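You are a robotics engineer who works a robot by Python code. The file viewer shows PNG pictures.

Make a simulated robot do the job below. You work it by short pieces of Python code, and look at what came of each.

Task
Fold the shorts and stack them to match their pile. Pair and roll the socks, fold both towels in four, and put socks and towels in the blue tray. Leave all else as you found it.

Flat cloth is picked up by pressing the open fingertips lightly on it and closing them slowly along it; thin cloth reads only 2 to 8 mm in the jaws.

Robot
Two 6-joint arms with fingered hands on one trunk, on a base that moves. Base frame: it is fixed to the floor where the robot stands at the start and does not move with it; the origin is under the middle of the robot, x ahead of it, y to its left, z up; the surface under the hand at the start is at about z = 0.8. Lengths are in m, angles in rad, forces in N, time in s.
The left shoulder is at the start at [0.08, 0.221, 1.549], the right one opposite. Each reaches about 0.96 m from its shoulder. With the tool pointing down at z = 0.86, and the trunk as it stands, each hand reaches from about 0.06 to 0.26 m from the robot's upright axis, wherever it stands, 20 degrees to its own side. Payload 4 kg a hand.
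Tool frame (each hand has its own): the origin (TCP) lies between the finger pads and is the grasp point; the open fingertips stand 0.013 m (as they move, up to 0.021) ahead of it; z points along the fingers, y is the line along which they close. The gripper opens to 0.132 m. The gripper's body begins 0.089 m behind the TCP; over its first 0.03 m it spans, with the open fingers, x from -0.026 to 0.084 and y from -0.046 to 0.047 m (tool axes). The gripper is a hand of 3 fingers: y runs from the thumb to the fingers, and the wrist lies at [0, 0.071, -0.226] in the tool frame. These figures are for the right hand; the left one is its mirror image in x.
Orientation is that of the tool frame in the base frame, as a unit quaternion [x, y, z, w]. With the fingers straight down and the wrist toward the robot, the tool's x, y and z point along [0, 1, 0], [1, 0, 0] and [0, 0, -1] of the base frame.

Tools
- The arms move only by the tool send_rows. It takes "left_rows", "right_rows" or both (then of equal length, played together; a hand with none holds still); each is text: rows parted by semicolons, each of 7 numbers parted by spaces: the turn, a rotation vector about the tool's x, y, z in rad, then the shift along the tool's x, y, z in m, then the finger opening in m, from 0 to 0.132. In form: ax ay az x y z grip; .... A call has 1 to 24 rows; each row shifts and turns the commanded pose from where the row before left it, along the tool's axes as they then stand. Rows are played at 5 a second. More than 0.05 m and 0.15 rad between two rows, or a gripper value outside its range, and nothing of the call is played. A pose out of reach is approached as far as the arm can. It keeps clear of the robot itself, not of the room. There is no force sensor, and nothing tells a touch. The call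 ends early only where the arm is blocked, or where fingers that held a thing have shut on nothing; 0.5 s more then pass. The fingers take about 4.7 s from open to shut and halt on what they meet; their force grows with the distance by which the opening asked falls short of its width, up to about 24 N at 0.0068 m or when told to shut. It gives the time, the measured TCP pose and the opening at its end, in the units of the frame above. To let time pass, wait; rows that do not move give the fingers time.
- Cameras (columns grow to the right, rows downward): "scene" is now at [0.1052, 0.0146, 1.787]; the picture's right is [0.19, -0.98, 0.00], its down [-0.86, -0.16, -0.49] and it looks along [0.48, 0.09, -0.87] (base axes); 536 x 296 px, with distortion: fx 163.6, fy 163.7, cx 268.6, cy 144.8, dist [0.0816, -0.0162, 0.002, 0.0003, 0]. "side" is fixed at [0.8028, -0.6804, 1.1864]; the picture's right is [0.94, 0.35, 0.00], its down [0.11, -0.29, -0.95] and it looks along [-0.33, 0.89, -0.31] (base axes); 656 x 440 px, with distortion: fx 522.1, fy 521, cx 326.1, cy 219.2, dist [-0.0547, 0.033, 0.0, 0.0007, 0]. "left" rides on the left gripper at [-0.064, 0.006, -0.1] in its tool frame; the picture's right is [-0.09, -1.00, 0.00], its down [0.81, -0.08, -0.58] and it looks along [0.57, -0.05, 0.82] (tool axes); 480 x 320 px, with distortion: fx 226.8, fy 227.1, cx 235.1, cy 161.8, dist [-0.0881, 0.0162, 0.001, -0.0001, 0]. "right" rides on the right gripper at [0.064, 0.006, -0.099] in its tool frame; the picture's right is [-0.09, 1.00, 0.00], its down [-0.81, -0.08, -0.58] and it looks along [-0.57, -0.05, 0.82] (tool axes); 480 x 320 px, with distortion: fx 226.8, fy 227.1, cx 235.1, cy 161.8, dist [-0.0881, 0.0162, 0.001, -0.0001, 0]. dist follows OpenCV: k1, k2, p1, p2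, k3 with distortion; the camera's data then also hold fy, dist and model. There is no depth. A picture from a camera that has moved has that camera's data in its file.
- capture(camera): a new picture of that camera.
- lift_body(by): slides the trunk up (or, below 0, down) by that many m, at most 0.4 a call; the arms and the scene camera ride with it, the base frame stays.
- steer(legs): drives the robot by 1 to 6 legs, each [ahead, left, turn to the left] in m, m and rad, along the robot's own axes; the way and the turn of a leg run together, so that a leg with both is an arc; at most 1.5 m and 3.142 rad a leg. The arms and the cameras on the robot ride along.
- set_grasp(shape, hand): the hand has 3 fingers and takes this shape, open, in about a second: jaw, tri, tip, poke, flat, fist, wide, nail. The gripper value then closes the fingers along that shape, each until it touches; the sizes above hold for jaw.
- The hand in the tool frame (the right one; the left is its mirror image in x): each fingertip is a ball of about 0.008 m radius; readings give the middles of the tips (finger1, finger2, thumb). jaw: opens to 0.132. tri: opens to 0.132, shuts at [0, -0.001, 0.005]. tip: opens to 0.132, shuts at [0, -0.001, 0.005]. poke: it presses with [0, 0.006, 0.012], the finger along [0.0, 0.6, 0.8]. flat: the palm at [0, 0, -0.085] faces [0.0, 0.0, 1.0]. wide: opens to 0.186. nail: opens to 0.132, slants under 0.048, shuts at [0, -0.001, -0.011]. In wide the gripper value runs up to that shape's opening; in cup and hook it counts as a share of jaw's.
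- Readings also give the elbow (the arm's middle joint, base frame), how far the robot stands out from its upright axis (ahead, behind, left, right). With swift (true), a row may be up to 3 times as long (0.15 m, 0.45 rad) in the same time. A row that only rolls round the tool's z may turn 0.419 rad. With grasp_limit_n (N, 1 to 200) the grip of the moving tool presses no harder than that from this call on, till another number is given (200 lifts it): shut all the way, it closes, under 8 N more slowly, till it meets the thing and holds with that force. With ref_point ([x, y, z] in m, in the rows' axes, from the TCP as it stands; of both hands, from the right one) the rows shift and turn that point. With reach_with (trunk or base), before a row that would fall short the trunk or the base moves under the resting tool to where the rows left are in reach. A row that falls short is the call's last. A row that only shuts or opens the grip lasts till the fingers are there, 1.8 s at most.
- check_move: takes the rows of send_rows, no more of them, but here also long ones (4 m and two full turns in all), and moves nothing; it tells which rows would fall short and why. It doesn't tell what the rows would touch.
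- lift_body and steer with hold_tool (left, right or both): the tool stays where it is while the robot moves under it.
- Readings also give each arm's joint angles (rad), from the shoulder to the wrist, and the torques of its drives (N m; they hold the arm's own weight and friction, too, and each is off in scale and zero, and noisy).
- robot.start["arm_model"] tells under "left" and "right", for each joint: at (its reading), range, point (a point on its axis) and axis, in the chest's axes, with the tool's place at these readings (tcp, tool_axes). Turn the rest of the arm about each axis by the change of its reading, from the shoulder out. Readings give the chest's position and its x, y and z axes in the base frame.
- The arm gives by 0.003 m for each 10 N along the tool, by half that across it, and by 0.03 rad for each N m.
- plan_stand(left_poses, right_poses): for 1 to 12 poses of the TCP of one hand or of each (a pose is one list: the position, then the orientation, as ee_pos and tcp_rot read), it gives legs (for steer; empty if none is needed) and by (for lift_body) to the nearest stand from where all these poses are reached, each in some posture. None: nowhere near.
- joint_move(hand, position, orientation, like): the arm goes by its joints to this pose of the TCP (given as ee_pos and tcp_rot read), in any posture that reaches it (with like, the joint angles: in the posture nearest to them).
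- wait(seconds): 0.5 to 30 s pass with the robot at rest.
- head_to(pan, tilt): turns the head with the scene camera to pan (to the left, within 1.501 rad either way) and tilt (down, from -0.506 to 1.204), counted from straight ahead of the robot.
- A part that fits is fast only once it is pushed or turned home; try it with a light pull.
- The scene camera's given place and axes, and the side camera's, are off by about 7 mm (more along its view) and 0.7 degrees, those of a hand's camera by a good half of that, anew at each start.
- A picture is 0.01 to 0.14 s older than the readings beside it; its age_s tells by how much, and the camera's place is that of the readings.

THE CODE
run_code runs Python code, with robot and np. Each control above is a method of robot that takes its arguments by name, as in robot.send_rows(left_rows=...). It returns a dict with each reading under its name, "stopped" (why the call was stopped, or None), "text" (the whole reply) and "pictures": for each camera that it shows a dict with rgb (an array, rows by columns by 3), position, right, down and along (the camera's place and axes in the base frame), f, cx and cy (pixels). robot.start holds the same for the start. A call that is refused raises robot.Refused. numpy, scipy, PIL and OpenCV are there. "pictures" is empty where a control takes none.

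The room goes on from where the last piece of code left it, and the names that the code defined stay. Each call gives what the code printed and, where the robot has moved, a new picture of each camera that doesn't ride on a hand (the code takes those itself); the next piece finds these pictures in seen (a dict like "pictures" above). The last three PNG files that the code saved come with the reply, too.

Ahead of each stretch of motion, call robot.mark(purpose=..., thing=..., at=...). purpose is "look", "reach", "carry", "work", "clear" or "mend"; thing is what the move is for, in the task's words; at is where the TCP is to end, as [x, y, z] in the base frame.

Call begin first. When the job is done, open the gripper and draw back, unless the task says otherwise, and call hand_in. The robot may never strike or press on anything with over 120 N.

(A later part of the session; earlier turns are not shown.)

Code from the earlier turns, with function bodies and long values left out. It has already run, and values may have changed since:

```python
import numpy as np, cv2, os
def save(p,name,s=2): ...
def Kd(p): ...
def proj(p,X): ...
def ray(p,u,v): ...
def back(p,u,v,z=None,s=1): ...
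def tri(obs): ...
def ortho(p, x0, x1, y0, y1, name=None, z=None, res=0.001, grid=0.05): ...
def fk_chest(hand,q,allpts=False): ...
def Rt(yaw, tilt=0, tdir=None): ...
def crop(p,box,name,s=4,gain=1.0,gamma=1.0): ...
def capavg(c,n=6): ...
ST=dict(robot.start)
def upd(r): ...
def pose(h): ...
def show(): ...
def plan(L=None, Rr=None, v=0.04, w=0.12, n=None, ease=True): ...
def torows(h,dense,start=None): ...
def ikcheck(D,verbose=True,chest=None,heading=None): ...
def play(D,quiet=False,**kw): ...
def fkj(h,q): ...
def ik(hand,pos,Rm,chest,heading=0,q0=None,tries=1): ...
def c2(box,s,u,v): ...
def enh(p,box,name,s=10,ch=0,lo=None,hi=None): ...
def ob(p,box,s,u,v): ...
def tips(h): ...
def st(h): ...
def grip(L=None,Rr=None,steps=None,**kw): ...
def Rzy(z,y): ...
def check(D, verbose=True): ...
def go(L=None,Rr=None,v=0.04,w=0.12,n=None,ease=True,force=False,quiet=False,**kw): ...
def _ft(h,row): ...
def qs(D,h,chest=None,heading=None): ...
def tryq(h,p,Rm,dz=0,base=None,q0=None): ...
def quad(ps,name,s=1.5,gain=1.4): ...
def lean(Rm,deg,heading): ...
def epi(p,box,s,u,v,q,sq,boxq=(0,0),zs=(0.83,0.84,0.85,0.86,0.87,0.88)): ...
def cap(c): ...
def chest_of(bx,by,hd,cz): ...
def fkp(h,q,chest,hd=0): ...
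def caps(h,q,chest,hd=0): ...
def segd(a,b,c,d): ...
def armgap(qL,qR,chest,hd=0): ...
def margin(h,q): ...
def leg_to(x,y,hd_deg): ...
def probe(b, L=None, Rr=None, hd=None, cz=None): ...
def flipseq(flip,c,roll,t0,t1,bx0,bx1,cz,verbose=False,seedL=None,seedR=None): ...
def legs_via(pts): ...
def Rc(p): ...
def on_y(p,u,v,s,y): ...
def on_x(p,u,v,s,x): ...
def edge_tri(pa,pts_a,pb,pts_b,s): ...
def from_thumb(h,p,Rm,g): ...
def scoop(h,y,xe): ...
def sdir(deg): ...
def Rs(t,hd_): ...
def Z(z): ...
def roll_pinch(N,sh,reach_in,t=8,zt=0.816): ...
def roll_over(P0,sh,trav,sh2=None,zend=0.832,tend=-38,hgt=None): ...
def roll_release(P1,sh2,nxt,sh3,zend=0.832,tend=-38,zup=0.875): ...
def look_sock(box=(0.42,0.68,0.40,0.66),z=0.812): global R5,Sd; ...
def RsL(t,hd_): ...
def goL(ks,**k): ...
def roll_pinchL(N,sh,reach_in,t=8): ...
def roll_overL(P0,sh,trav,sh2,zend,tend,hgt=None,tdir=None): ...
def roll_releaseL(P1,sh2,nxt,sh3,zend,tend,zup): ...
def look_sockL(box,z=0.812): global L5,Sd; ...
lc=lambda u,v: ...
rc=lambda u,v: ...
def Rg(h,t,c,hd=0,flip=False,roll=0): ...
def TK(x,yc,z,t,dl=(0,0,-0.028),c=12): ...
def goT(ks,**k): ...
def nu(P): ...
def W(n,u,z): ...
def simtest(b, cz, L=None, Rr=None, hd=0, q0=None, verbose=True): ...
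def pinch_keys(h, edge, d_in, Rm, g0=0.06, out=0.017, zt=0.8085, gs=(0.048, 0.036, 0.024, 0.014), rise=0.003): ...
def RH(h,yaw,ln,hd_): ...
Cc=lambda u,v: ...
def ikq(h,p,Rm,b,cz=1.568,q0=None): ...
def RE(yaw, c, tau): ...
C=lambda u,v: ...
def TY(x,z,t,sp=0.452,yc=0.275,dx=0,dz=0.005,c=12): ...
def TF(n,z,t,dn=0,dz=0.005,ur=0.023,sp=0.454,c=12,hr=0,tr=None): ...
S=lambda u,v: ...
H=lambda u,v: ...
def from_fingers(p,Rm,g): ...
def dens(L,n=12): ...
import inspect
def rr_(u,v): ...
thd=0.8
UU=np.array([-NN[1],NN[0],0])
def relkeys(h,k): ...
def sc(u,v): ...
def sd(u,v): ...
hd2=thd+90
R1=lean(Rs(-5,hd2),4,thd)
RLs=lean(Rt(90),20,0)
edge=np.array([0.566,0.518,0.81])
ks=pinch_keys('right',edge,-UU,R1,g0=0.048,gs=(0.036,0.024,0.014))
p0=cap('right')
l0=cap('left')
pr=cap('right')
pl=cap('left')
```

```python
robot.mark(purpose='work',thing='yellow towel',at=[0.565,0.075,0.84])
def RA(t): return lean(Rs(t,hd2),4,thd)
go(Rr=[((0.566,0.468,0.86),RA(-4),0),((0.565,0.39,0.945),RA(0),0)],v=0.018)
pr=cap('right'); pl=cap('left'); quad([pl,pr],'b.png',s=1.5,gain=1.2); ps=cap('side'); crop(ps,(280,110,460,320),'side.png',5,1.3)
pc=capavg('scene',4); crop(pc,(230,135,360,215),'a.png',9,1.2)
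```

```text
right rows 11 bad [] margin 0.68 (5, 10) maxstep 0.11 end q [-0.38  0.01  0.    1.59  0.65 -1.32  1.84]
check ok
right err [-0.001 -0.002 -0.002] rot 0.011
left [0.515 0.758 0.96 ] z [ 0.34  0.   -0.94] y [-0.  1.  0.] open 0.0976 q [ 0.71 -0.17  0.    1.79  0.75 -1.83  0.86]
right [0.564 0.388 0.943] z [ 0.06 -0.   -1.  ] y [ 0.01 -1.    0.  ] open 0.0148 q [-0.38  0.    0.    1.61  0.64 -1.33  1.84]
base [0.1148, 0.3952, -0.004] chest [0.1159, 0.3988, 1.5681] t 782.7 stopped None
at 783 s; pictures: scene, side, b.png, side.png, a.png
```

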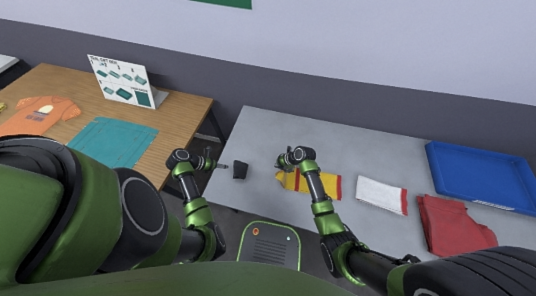

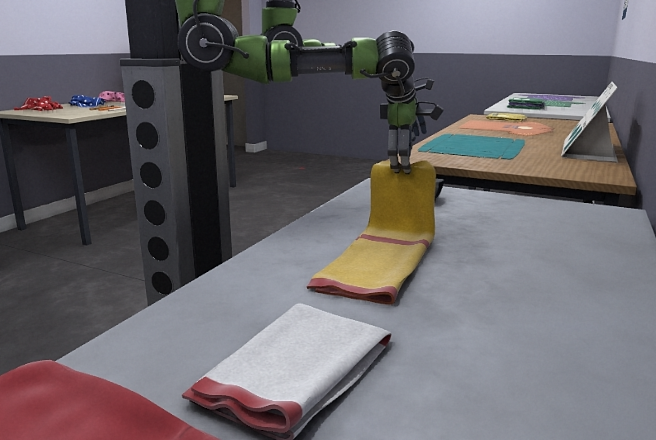

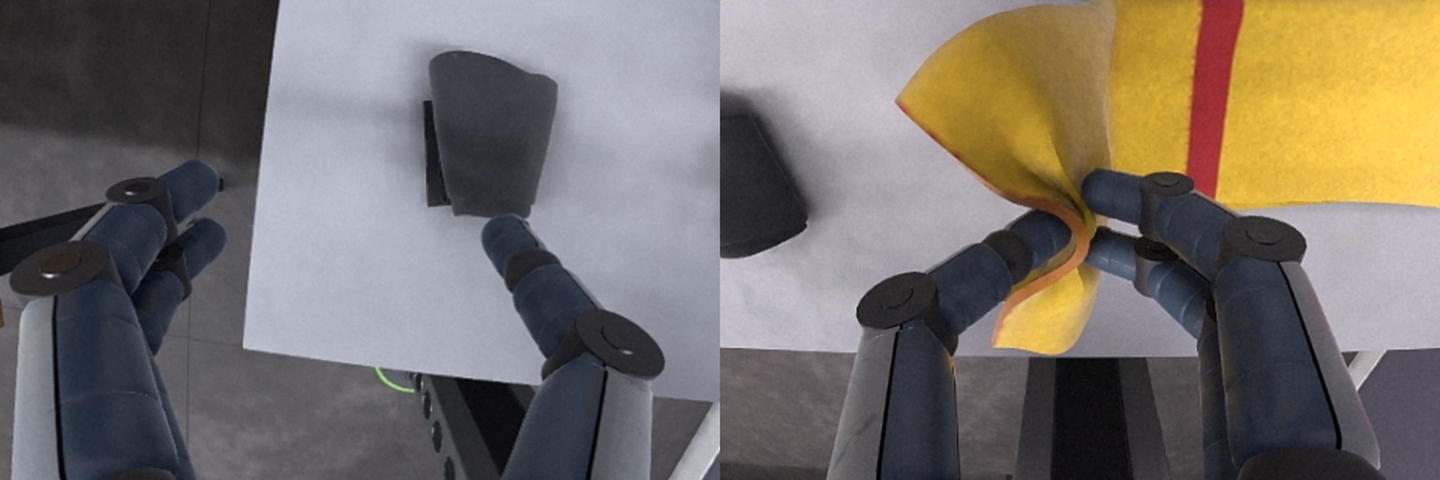

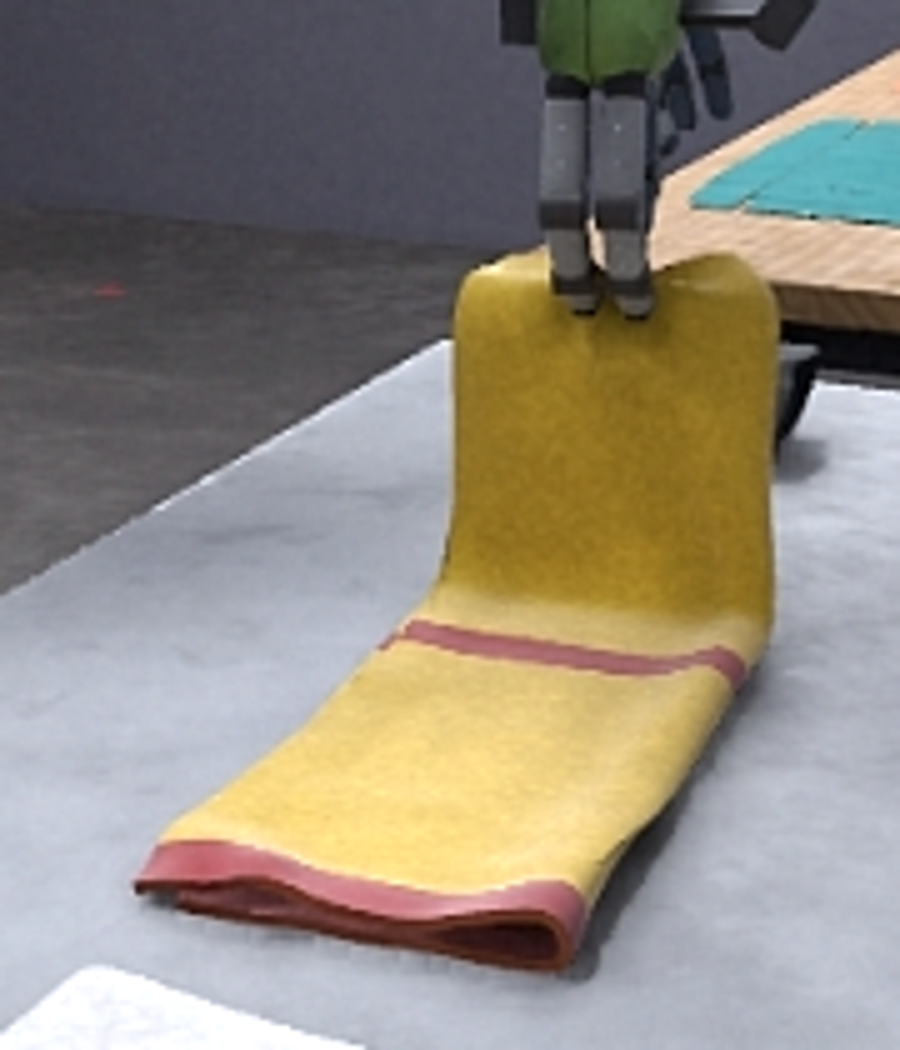

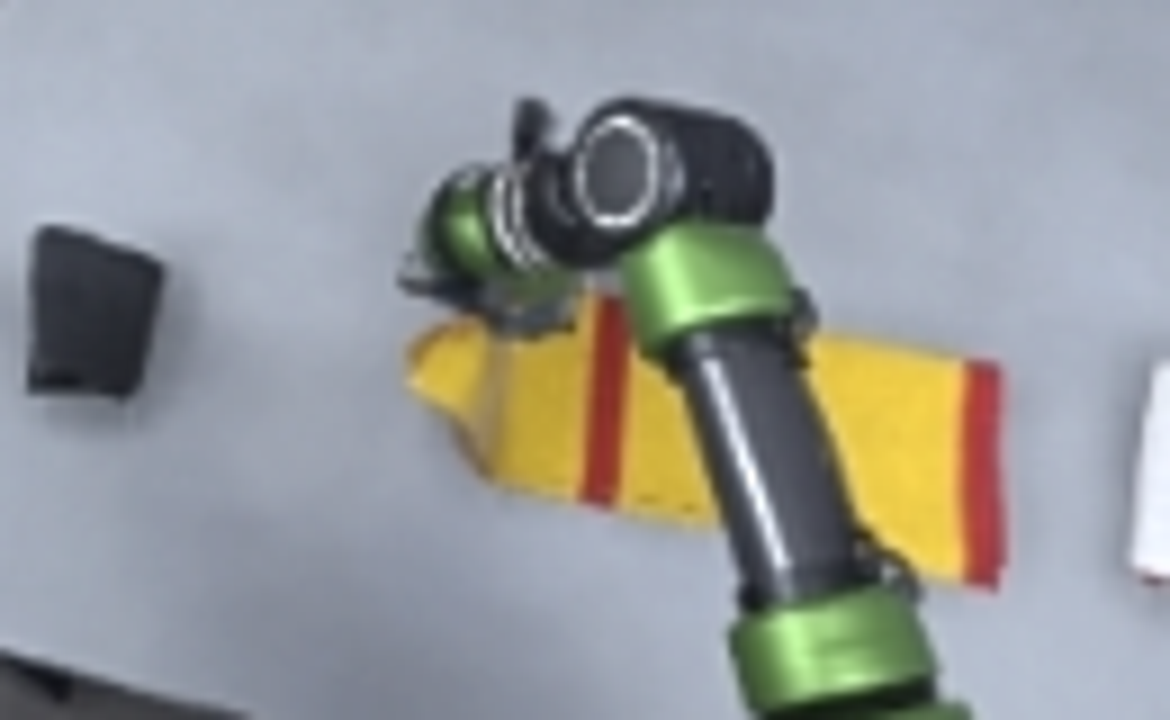

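```python
def sd(u,v): return (ps,280+(u+.5)/5-.5,110+(v+.5)/5-.5,1)
def sc(u,v): return (pc,230+(u+.5)/9-.5,135+(v+.5)/9-.5,1)
print('near right top',tri([sc(997,590),sd(135,888)]),'far right',tri([sc(1001,367),sd(575,940)]))
print('stripe near',tri([sc(598,505),sd(392,635)]))
for bb in ((0.115,0.40),(0.115,0.30),(0.115,0.2),(0.115,0.12)):
  for cz in (1.568,1.45):
    out=[]
    for p,t in (((0.565,0.29,1.0),10),((0.565,0.13,0.92),35),((0.565,0.075,0.86),50),((0.565,0.075,0.84),55)):
        q,e,m=ikq('right',p,RA(t),bb,cz=cz); out.append((round(e,3),round(m,2)))
    print(bb,cz,out,q.round(2))
```

```text
near right top (array([0.487, 0.04 , 0.803]), [0.0006, 0.0006]) far right (array([0.636, 0.037, 0.812]), [0.0004, 0.0004])
stripe near (array([0.491, 0.297, 0.803]), [0.0018, 0.0018])
(0.115, 0.4) 1.568 [(0.0, np.float64(0.37)), (0.0, np.float64(0.02)), (0.046, np.float64(0.0)), (0.062, np.float64(0.02))] [ 0.73  0.36  0.    0.59  1.05 -1.98  0.68]
(0.115, 0.4) 1.45 [(0.0, np.float64(0.15)), (0.035, np.float64(0.0)), (0.061, np.float64(0.0)), (0.045, np.float64(0.0))] [ 0.74  0.72  0.    0.05  1.05 -2.01  0.58]
(0.115, 0.3) 1.568 [(0.0, np.float64(0.58)), (0.0, np.float64(0.19)), (0.025, np.float64(0.07)), (0.054, np.float64(0.02))] [ 0.56  0.33  0.    0.53  1.19 -1.99  0.69]
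(0.115, 0.3) 1.45 [(0.0, np.float64(0.34)), (0.0, np.float64(0.08)), (0.025, np.float64(0.0)), (0.03, np.float64(0.0))] [ 0.56  0.31  0.    0.78  1.36 -2.01  0.98]
(0.115, 0.2) 1.568 [(0.0, np.float64(0.75)), (0.0, np.float64(0.42)), (0.006, np.float64(0.08)), (0.039, np.float64(0.16))] [ 0.33  0.31  0.    0.47  1.35 -1.85  0.68]
(0.115, 0.2) 1.45 [(0.0, np.float64(0.5)), (0.0, np.float64(0.33)), (0.0, np.float64(0.12)), (0.0, np.float64(0.08))] [ 0.34  0.15  0.    1.    1.5  -1.93  1.08]
(0.115, 0.12) 1.568 [(0.0, np.float64(0.88)), (0.0, np.float64(0.63)), (0.0, np.float64(0.28)), (0.031, np.float64(0.3))] [ 0.13  0.3   0.    0.43  1.51 -1.71  0.67]
(0.115, 0.12) 1.45 [(0.0, np.float64(0.62)), (0.0, np.float64(0.54)), (0.0, np.float64(0.31)), (0.0, np.float64(0.26))] [ 0.13  0.09  0.    1.07  1.59 -1.74  1.11]
at 783 s; pictures: none, as the robot has not moved
```

```python
print(ikq('left',(0.555,0.657,0.825),lean(Rt(90),8,30),(0.115,0.19),cz=1.46))
print(ikq('right',(0.565,0.075,0.84),RA(52),(0.115,0.18),cz=1.46))
go(Rr=[((0.563,0.375,0.968),RA(12),0)],v=0.02,quiet=True)
r=upd(robot.steer(legs=legs_via([(0.115,0.185,0)]))); show()
r=upd(robot.lift_body(by=-0.11,hold_tool='both')); show()
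pr=cap('right'); pl=cap('left'); quad([pl,pr],'b.png',s=1.5,gain=1.2); ps=cap('side'); crop(ps,(280,110,460,320),'side.png',5,1.3)
pc=capavg('scene',4); crop(pc,(200,125,330,205),'a.png',9,1.2)
```

```text
(array([ 0.737,  0.191,  0.   ,  1.352,  0.55 , -1.88 ,  0.872]), 9.341801024178068e-06, np.float64(0.12730737754908095))
(array([ 0.278,  0.121,  0.   ,  1.041,  1.483, -1.854,  1.089]), 1.2362556090682016e-05, np.float64(0.15304294565560728))
check ok
left [0.517 0.545 0.961] z [ 0.34  0.   -0.94] y [-0.  1.  0.] open 0.0976 q [ 0.71 -0.17  0.    1.79  0.75 -1.83  0.86]
right [0.563 0.162 0.968] z [ 0.07  0.21 -0.97] y [ 0.03 -0.98 -0.21] open 0.0128 q [-0.22 -0.05  0.    1.68  0.89 -1.4   1.69]
base [0.1169, 0.185, -0.002] chest [0.1166, 0.1862, 1.5681] t 786.2 stopped None
left [0.517 0.547 0.961] z [ 0.34  0.   -0.94] y [-0.  1.  0.] open 0.0976 q [ 0.71 -0.15  0.    2.02  0.81 -2.    1.04]
right [0.563 0.164 0.969] z [ 0.07  0.21 -0.97] y [ 0.03 -0.98 -0.21] open 0.0128 q [-0.22 -0.04  0.    1.9   0.87 -1.55  1.87]
base [0.1169, 0.1852, -0.002] chest [0.1164, 0.189, 1.4864] t 788.0 stopped None
at 788 s; pictures: scene, side, b.png, side.png, a.png
```

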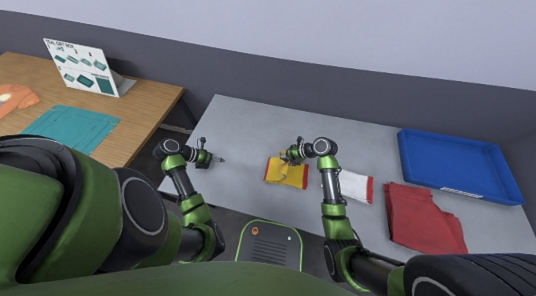

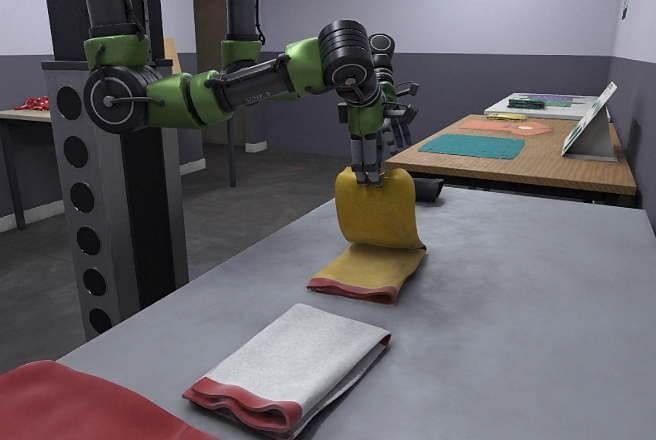

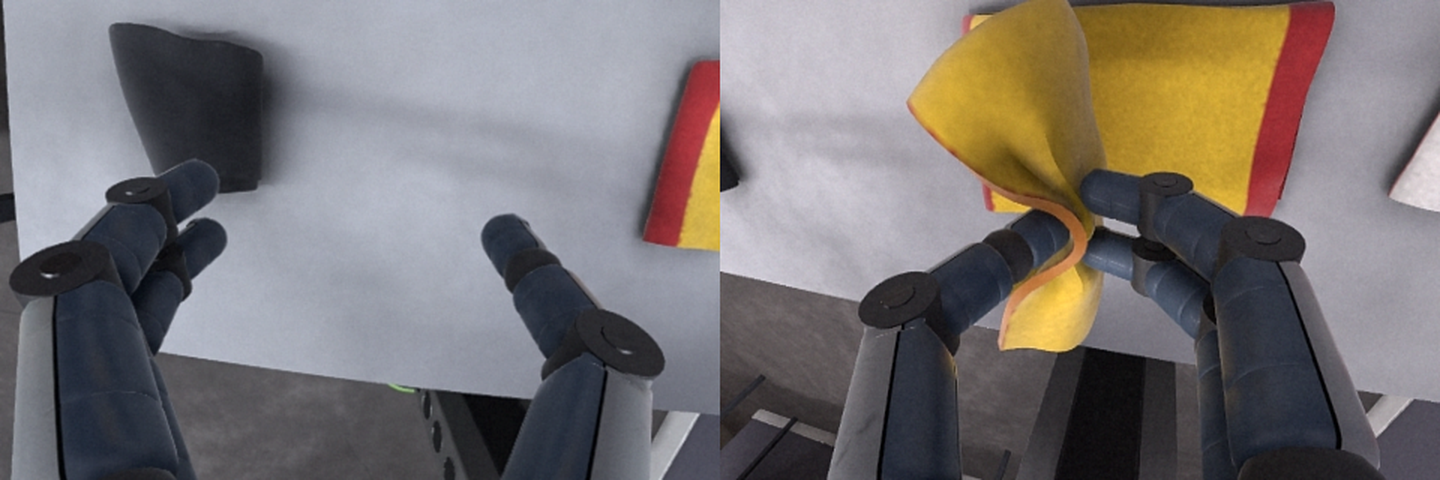

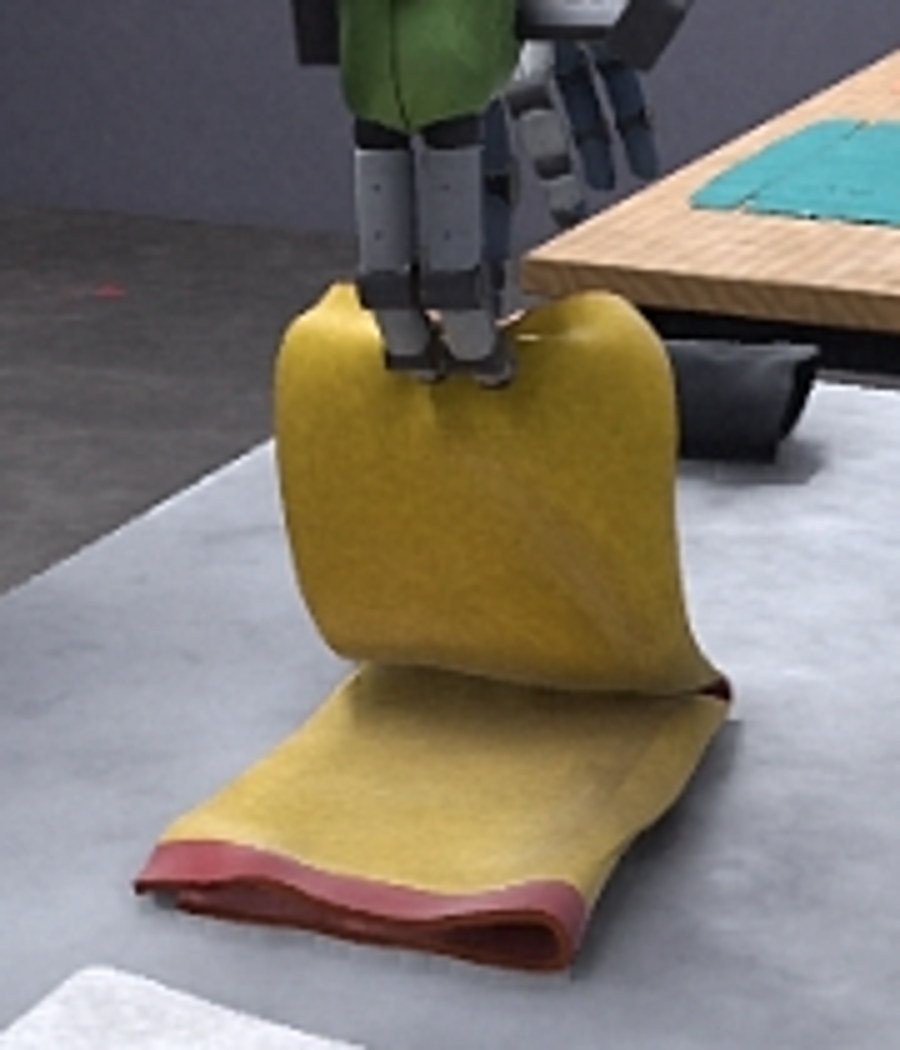

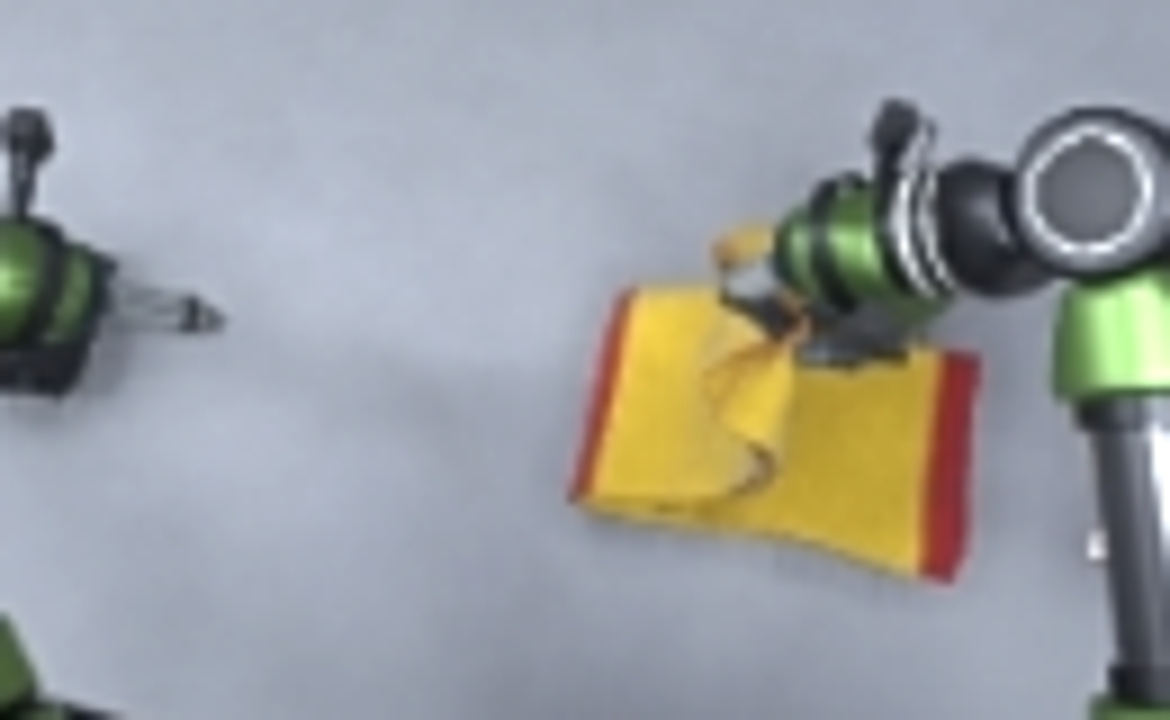

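```python
go(Rr=[((0.562,0.115,0.925),RA(32),0),((0.562,0.088,0.885),RA(44),0),((0.562,0.076,0.855),RA(50),0)],v=0.014,w=0.09)
pr=cap('right'); pl=cap('left'); quad([pl,pr],'b.png',s=1.5,gain=1.2); ps=cap('side'); crop(ps,(280,190,460,320),'side.png',6,1.3)
pc=capavg('scene',4); crop(pc,(230,135,340,205),'a.png',10,1.2); print(tips('right'))
```

```text
right rows 12 bad [] margin 0.16 (5, 11) maxstep 0.12 end q [ 0.29  0.13  0.    1.02  1.44 -1.85  1.06]
check ok
right err [-0.    -0.001 -0.001] rot 0.006
left [0.517 0.547 0.961] z [ 0.34  0.   -0.94] y [-0.  1.  0.] open 0.0976 q [ 0.71 -0.15  0.    2.02  0.81 -2.    1.04]
right [0.562 0.075 0.854] z [ 0.03  0.77 -0.64] y [ 0.06 -0.64 -0.77] open 0.012 q [ 0.29  0.12  0.    1.03  1.44 -1.85  1.07]
base [0.1169, 0.1852, -0.002] chest [0.1167, 0.1883, 1.4866] t 790.9 stopped None
[[0.574 0.071 0.848]
 [0.55  0.071 0.848]
 [0.561 0.083 0.861]]
at 791 s; pictures: scene, side, b.png, side.png, a.png
```

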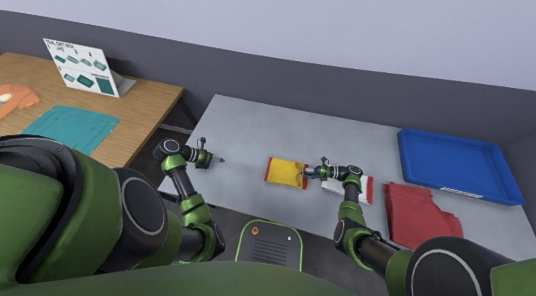

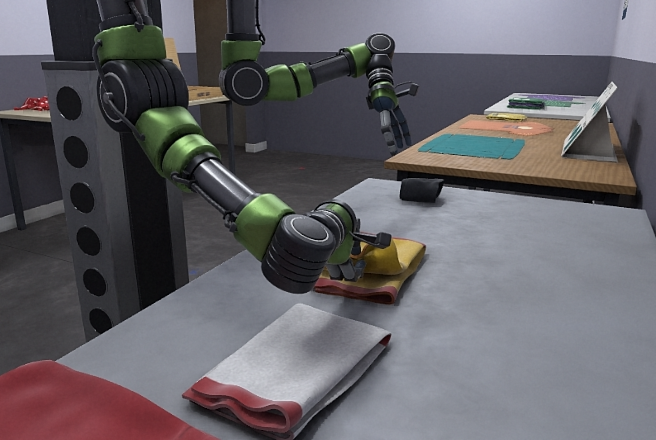

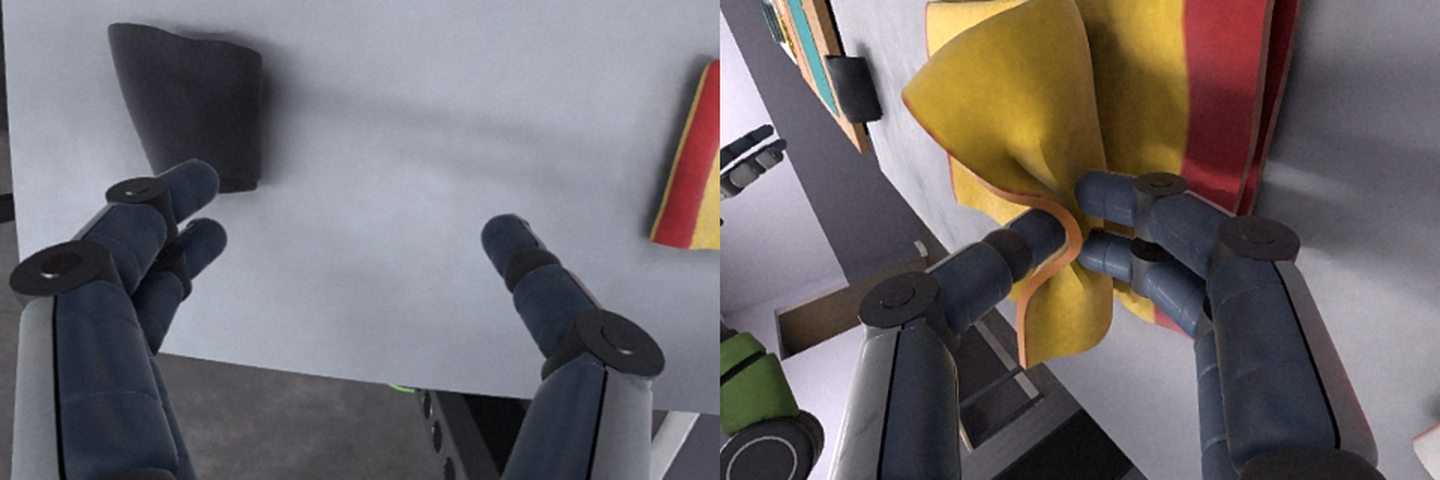

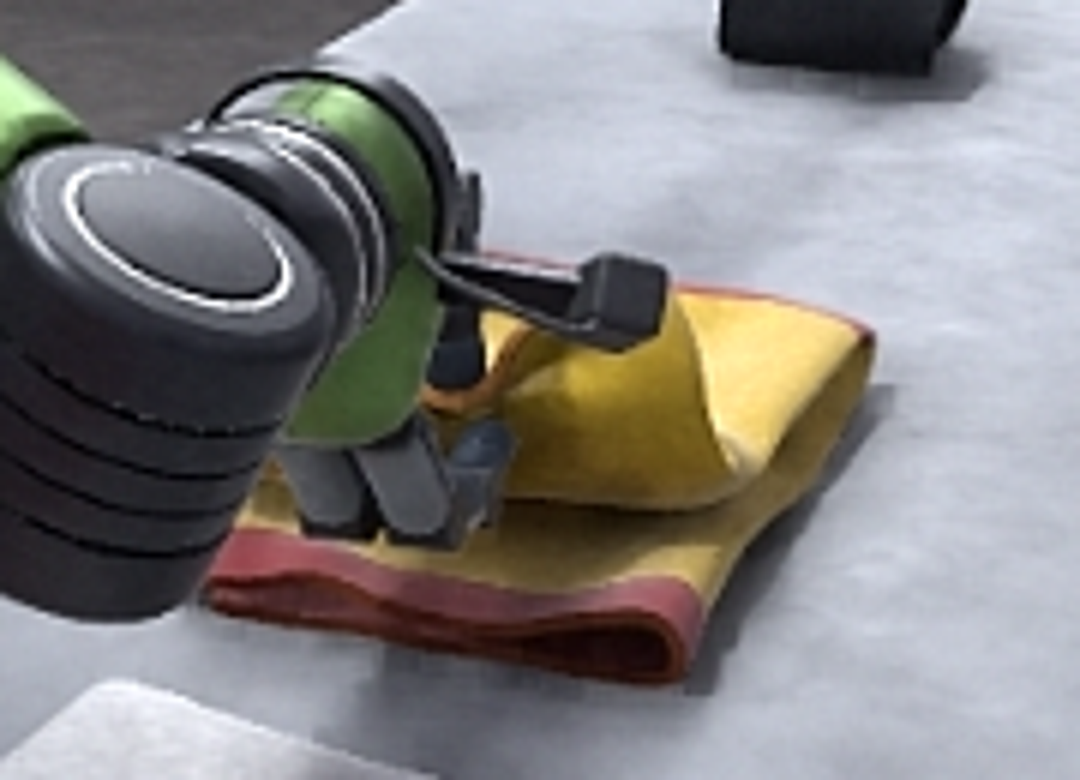

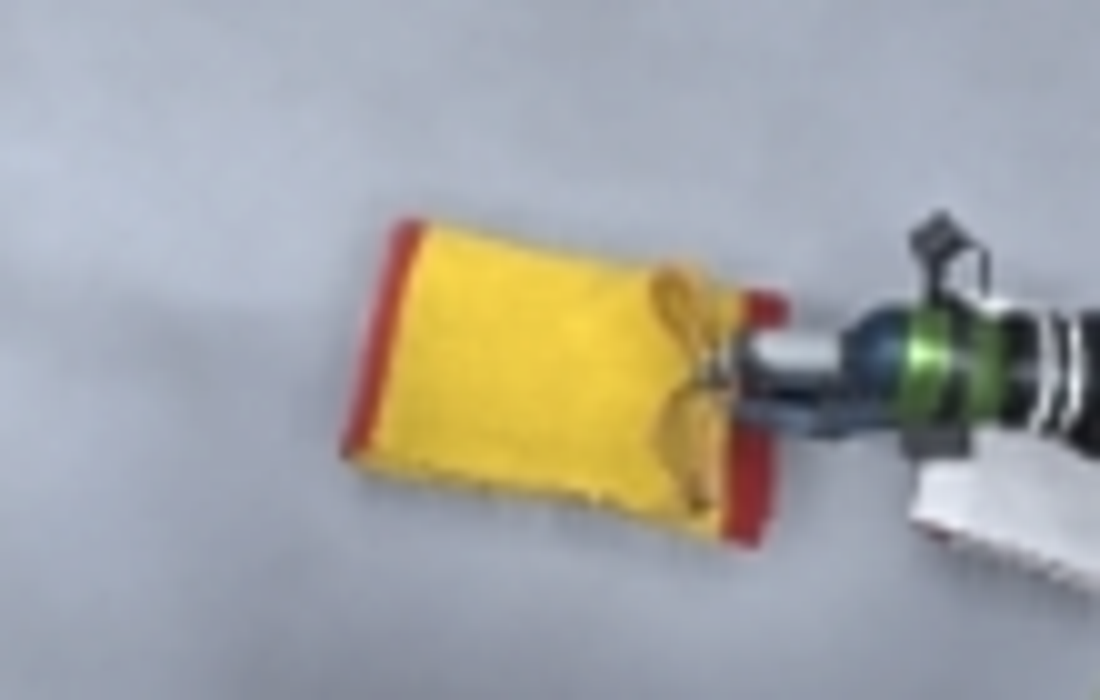

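```python
def sd(u,v): return (ps,280+(u+.5)/6-.5,190+(v+.5)/6-.5,1)
def sc(u,v): return (pc,230+(u+.5)/10-.5,135+(v+.5)/10-.5,1)
print('nose far',tri([sc(398,222),sd(874,335)]), back(pl,700/1.5,62/1.5,0.815).round(3))
print('nose near',back(pc,*sc(342,458)[1:3],0.815).round(3), back(pl,651/1.5,240/1.5,0.815).round(3))
print('red near',back(pc,*sc(757,547)[1:3],0.808).round(3),'red far',back(pc,*sc(788,298)[1:3],0.815).round(3))
print('red edge by right cam',back(pr,(1240-720)/1.5,212/1.5,0.808).round(3),back(pr,(1275-720)/1.5,10/1.5,0.818).round(3),back(pr,(1253-720)/1.5,212/1.5,0.803).round(3))
```

```text
nose far (array([0.638, 0.277, 0.811]), [0.0003, 0.0003]) [0.642 0.278 0.815]
nose near [0.486 0.281 0.815] [0.497 0.278 0.815]
red near [0.483 0.046 0.808] red far [0.631 0.04  0.815]
red edge by right cam [0.564 0.04  0.808] [0.625 0.039 0.818] [0.564 0.037 0.803]
at 791 s; pictures: none, as the robot has not moved
```

```python
robot.mark(purpose='clear',thing='yellow towel',at=[0.562,0.0,0.90])
go(Rr=[((0.562,0.073,0.853),RA(50),0.022),((0.562,0.068,0.856),RA(50),0.032)],v=0.004,n=5,quiet=True)
p0=cap('right')
go(Rr=[((0.562,0.03,0.857),RA(50),0.032),((0.562,-0.003,0.865),RA(46),0.034),((0.562,-0.012,0.91),RA(30),0.044)],v=0.014,w=0.1)
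pr=cap('right'); pl=cap('left'); quad([p0,pr],'b.png',s=1.5,gain=1.2); ps=cap('side'); crop(ps,(280,190,460,320),'side.png',6,1.3)
pc=capavg('scene',4); crop(pc,(230,135,340,205),'a.png',10,1.2)
```

```text
check ok
right rows 10 bad [] margin 0.03 (5, 5) maxstep 0.14 end q [ 0.4   0.04  0.    1.52  1.19 -1.93  1.34]
check ok
right err [-0.     0.     0.001] rot 0.010
left [0.517 0.547 0.961] z [ 0.34  0.   -0.94] y [-0.  1.  0.] open 0.0976 q [ 0.71 -0.15  0.    2.02  0.81 -2.    1.04]
right [ 0.562 -0.012  0.911] z [ 0.06  0.5  -0.87] y [ 0.04 -0.87 -0.49] open 0.0428 q [ 0.4   0.02  0.    1.54  1.19 -1.93  1.35]
base [0.1169, 0.1852, -0.002] chest [0.1164, 0.1882, 1.4866] t 795.1 stopped None
at 795 s; pictures: scene, side, b.png, side.png, a.png
```

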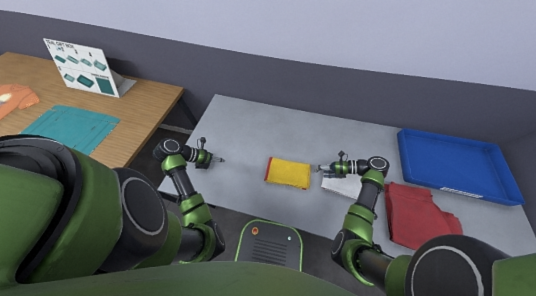

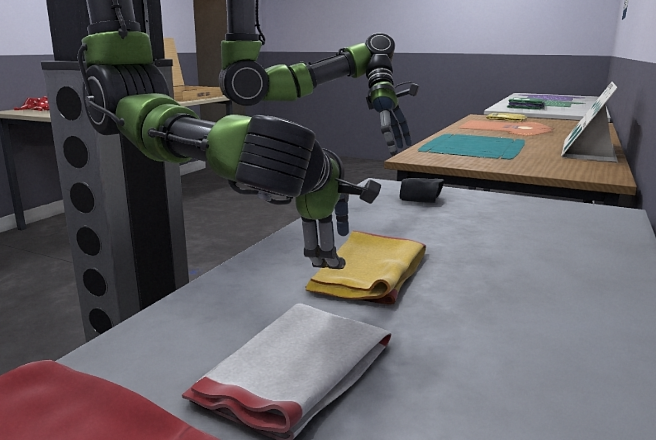

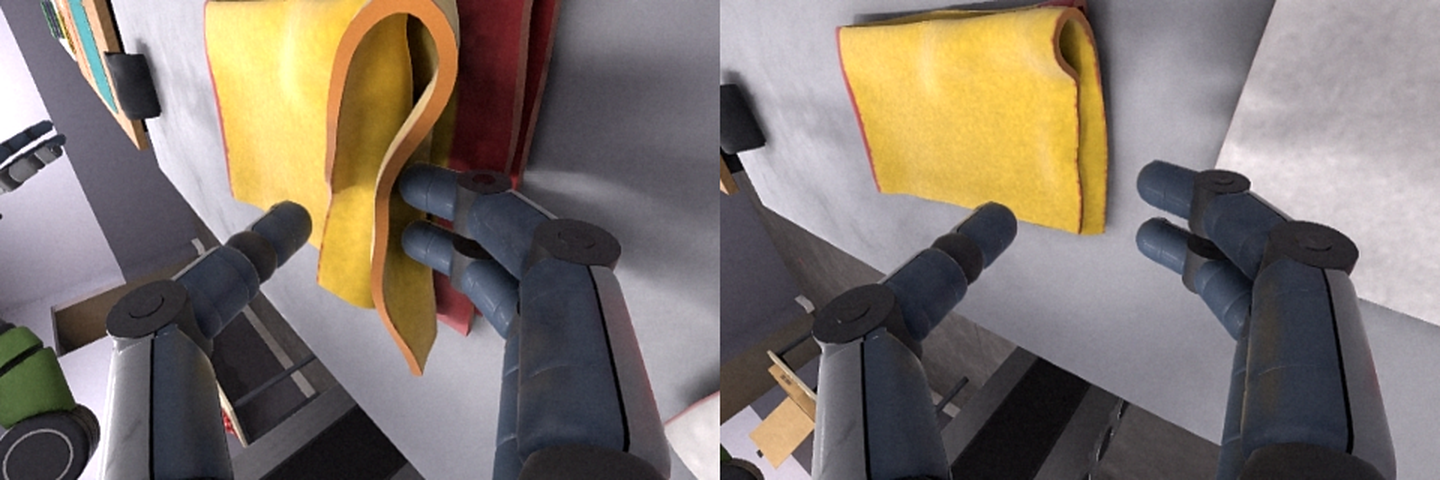

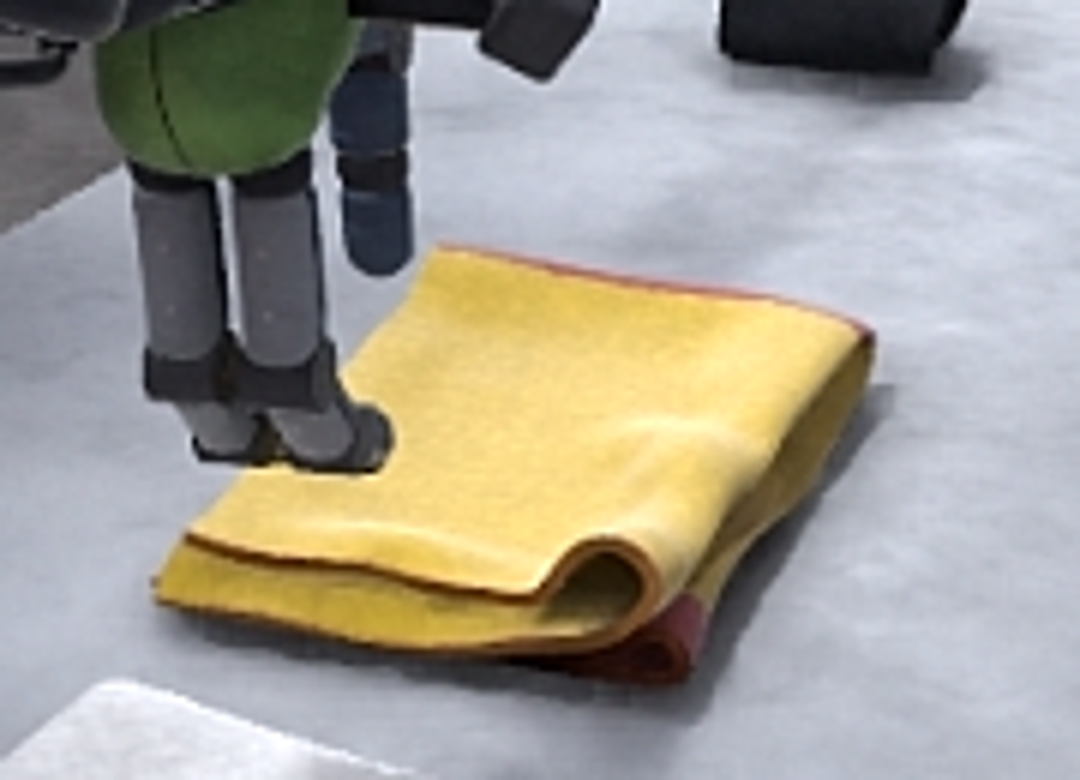

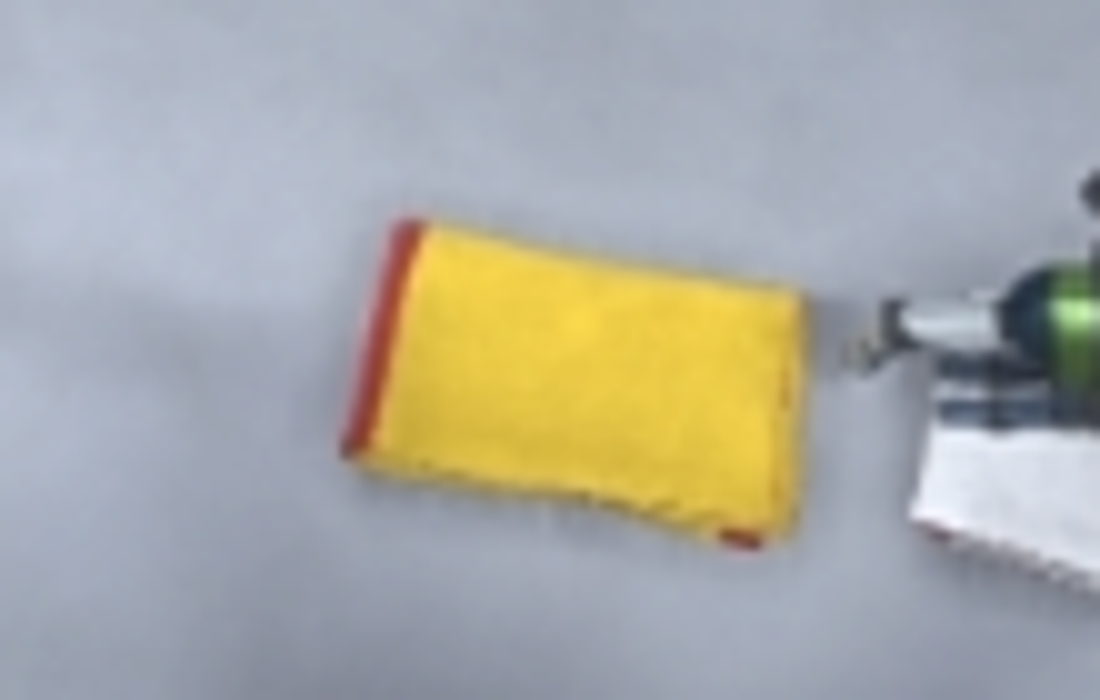

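```python
bb=ST['robot x, y, heading'][:2]; cz=1.4866
for ln,hh in ((0,0),(8,0),(8,45),(12,60)):
    for z in (0.90,0.82):
        q,e,m=ikq('left',(0.555,0.657,z),lean(Rt(90),ln,hh),bb,cz=cz); print(ln,hh,z,q.round(2),round(e,4),round(m,2))
for t in (-13,-26):
    q,e,m=ikq('right',(0.565,0.265,0.82),RA(t),bb,cz=cz); print(t,q.round(2),round(e,4),round(m,2))
# tray stands
for b2 in ((0.2,-0.48),(0.21,-0.52)):
  for cz2 in (1.4866,1.44,1.40):
    out=[]
    for p,t,ln in (((0.885,-0.86,1.06),-10,15),((0.885,-0.80,1.0),-15,12),((0.885,-0.64,0.835),-26,8),((0.72,-0.86,1.06),-10,10),((0.72,-0.64,0.835),-26,4)):
        q,e,m=ikq('right',p,lean(Rs(t,90),ln,0),b2,cz=cz2,q0=np.array([0,0.3,0,1.2,0.6,-1.3,1.6])); out.append((round(e,3),round(float(m),2)))
    print(b2,cz2,out)
ortho(pc,0.5,1.1,-1.05,-0.35,'a.png',z=0.85,res=0.001) if 'res' in inspect.signature(ortho).parameters else None
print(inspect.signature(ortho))
```

```text
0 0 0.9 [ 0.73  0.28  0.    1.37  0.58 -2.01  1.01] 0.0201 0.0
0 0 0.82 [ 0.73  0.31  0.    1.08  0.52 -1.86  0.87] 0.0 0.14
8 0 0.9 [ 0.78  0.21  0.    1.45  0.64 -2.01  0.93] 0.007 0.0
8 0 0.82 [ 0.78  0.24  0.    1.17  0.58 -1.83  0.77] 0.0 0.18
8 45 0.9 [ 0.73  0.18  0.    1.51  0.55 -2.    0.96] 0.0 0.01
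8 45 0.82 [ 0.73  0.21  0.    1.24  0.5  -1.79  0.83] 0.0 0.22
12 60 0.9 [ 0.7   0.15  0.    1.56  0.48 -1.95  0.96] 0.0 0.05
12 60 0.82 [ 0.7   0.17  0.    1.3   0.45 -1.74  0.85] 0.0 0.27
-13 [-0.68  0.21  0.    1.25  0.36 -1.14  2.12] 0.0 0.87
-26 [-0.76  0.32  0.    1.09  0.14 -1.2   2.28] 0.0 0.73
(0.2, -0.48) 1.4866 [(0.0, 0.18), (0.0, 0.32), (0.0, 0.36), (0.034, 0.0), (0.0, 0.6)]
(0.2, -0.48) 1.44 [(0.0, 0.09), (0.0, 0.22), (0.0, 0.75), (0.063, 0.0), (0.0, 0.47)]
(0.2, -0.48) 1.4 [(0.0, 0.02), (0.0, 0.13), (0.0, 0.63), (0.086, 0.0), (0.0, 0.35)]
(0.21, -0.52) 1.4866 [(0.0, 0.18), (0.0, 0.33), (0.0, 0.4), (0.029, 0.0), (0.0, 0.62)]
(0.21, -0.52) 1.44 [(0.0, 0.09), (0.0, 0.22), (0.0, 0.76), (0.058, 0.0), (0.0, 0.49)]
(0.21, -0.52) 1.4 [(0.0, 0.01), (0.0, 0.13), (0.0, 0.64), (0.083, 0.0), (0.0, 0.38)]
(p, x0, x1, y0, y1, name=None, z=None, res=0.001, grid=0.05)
at 795 s; pictures: a.png
```

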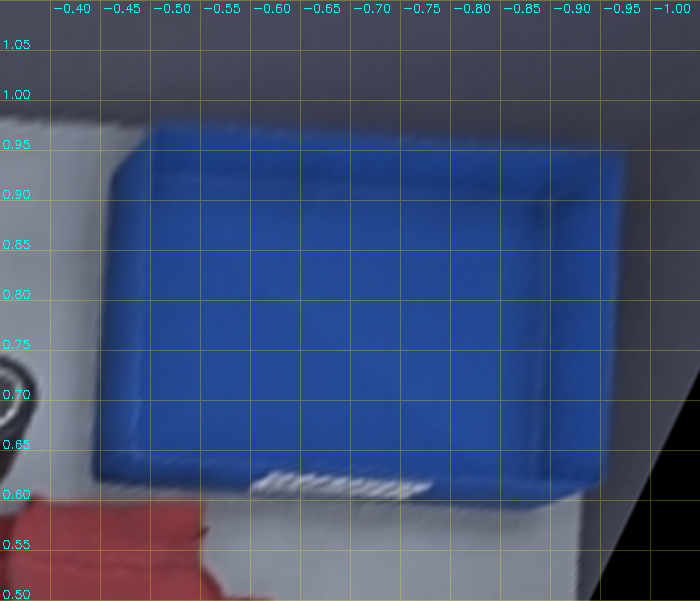

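```python
def nosekeys(apex,hdg,ln=4,lh=0,fin=0.046,fz=0.821,ts=((0.016,0.8085),(0.004,0.8085),(-0.008,0.809),(-0.019,0.811))):
    # apex: point on the fold's nose; hdg: heading (deg) that points out of the nose
    o=np.array([np.cos(np.radians(hdg)),np.sin(np.radians(hdg)),0]); ks=[]
    for d,z in ts:
        T=np.array([apex[0],apex[1],0])+o*d+[0,0,z]; run=d+fin; dz=fz-z
        g=np.hypot(run,dz)-0.017; t=np.degrees(np.arctan2(dz,run))
        ks.append(from_thumb('right',T,lean(Rs(-t,hdg),ln,lh),g))
    return ks
ks=nosekeys((0.567,0.279),90.8,ln=3)
print([ (k[0].round(3),round(k[2],3)) for k in ks])
RS=lean(Rt(90),12,40)
robot.mark(purpose='reach',thing='socks and yellow towel',at=list(ks[0][0]))
go(L=[((0.535,0.61,0.925),lean(Rt(90),17,25),0.1),((0.548,0.655,0.885),RS,0.1)],Rr=[((0.565,0.13,0.915),RA(8),0.045),(ks[0][0]+[0,0,0.055],ks[0][1],ks[0][2])],v=0.04,w=0.13)
pr=cap('right'); pl=cap('left'); quad([pl,pr],'b.png',s=1.5,gain=1.4); ps=cap('side'); crop(ps,(330,140,480,290),'side.png',6,1.4)
print(tips('left'),tips('right'))
```

```text
[(array([0.567, 0.264, 0.819]), np.float64(0.046)), (array([0.567, 0.258, 0.819]), np.float64(0.035)), (array([0.567, 0.253, 0.819]), np.float64(0.023)), (array([0.567, 0.247, 0.82 ]), np.float64(0.012))]
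left rows 9 bad [] margin 0.02 (5, 0) maxstep 0.07 end q [ 0.73  0.13  0.    1.54  0.54 -1.92  0.9 ]
right rows 9 bad [] margin 0.14 (5, 0) maxstep 0.15 end q [-0.65  0.2   0.    1.43  0.38 -1.3   2.15]
check ok
left err [0. 0. 0.] rot 0.004
right err [-0.001  0.001  0.001] rot 0.006
left [0.548 0.655 0.885] z [ 0.16  0.13 -0.98] y [-0.01  0.99  0.13] open 0.1 q [ 0.74  0.12  0.    1.56  0.54 -1.93  0.9 ]
right [0.566 0.265 0.874] z [ 0.06 -0.19 -0.98] y [ 0.01 -0.98  0.19] open 0.0448 q [-0.65  0.18  0.    1.46  0.38 -1.3   2.15]
base [0.1169, 0.1852, -0.002] chest [0.1167, 0.1895, 1.4866] t 797.7 stopped None
[[0.56  0.712 0.888]
 [0.537 0.713 0.885]
 [0.549 0.597 0.873]] [[0.578 0.233 0.875]
 [0.555 0.235 0.874]
 [0.567 0.296 0.864]]
at 798 s; pictures: scene, side, b.png, side.png
```

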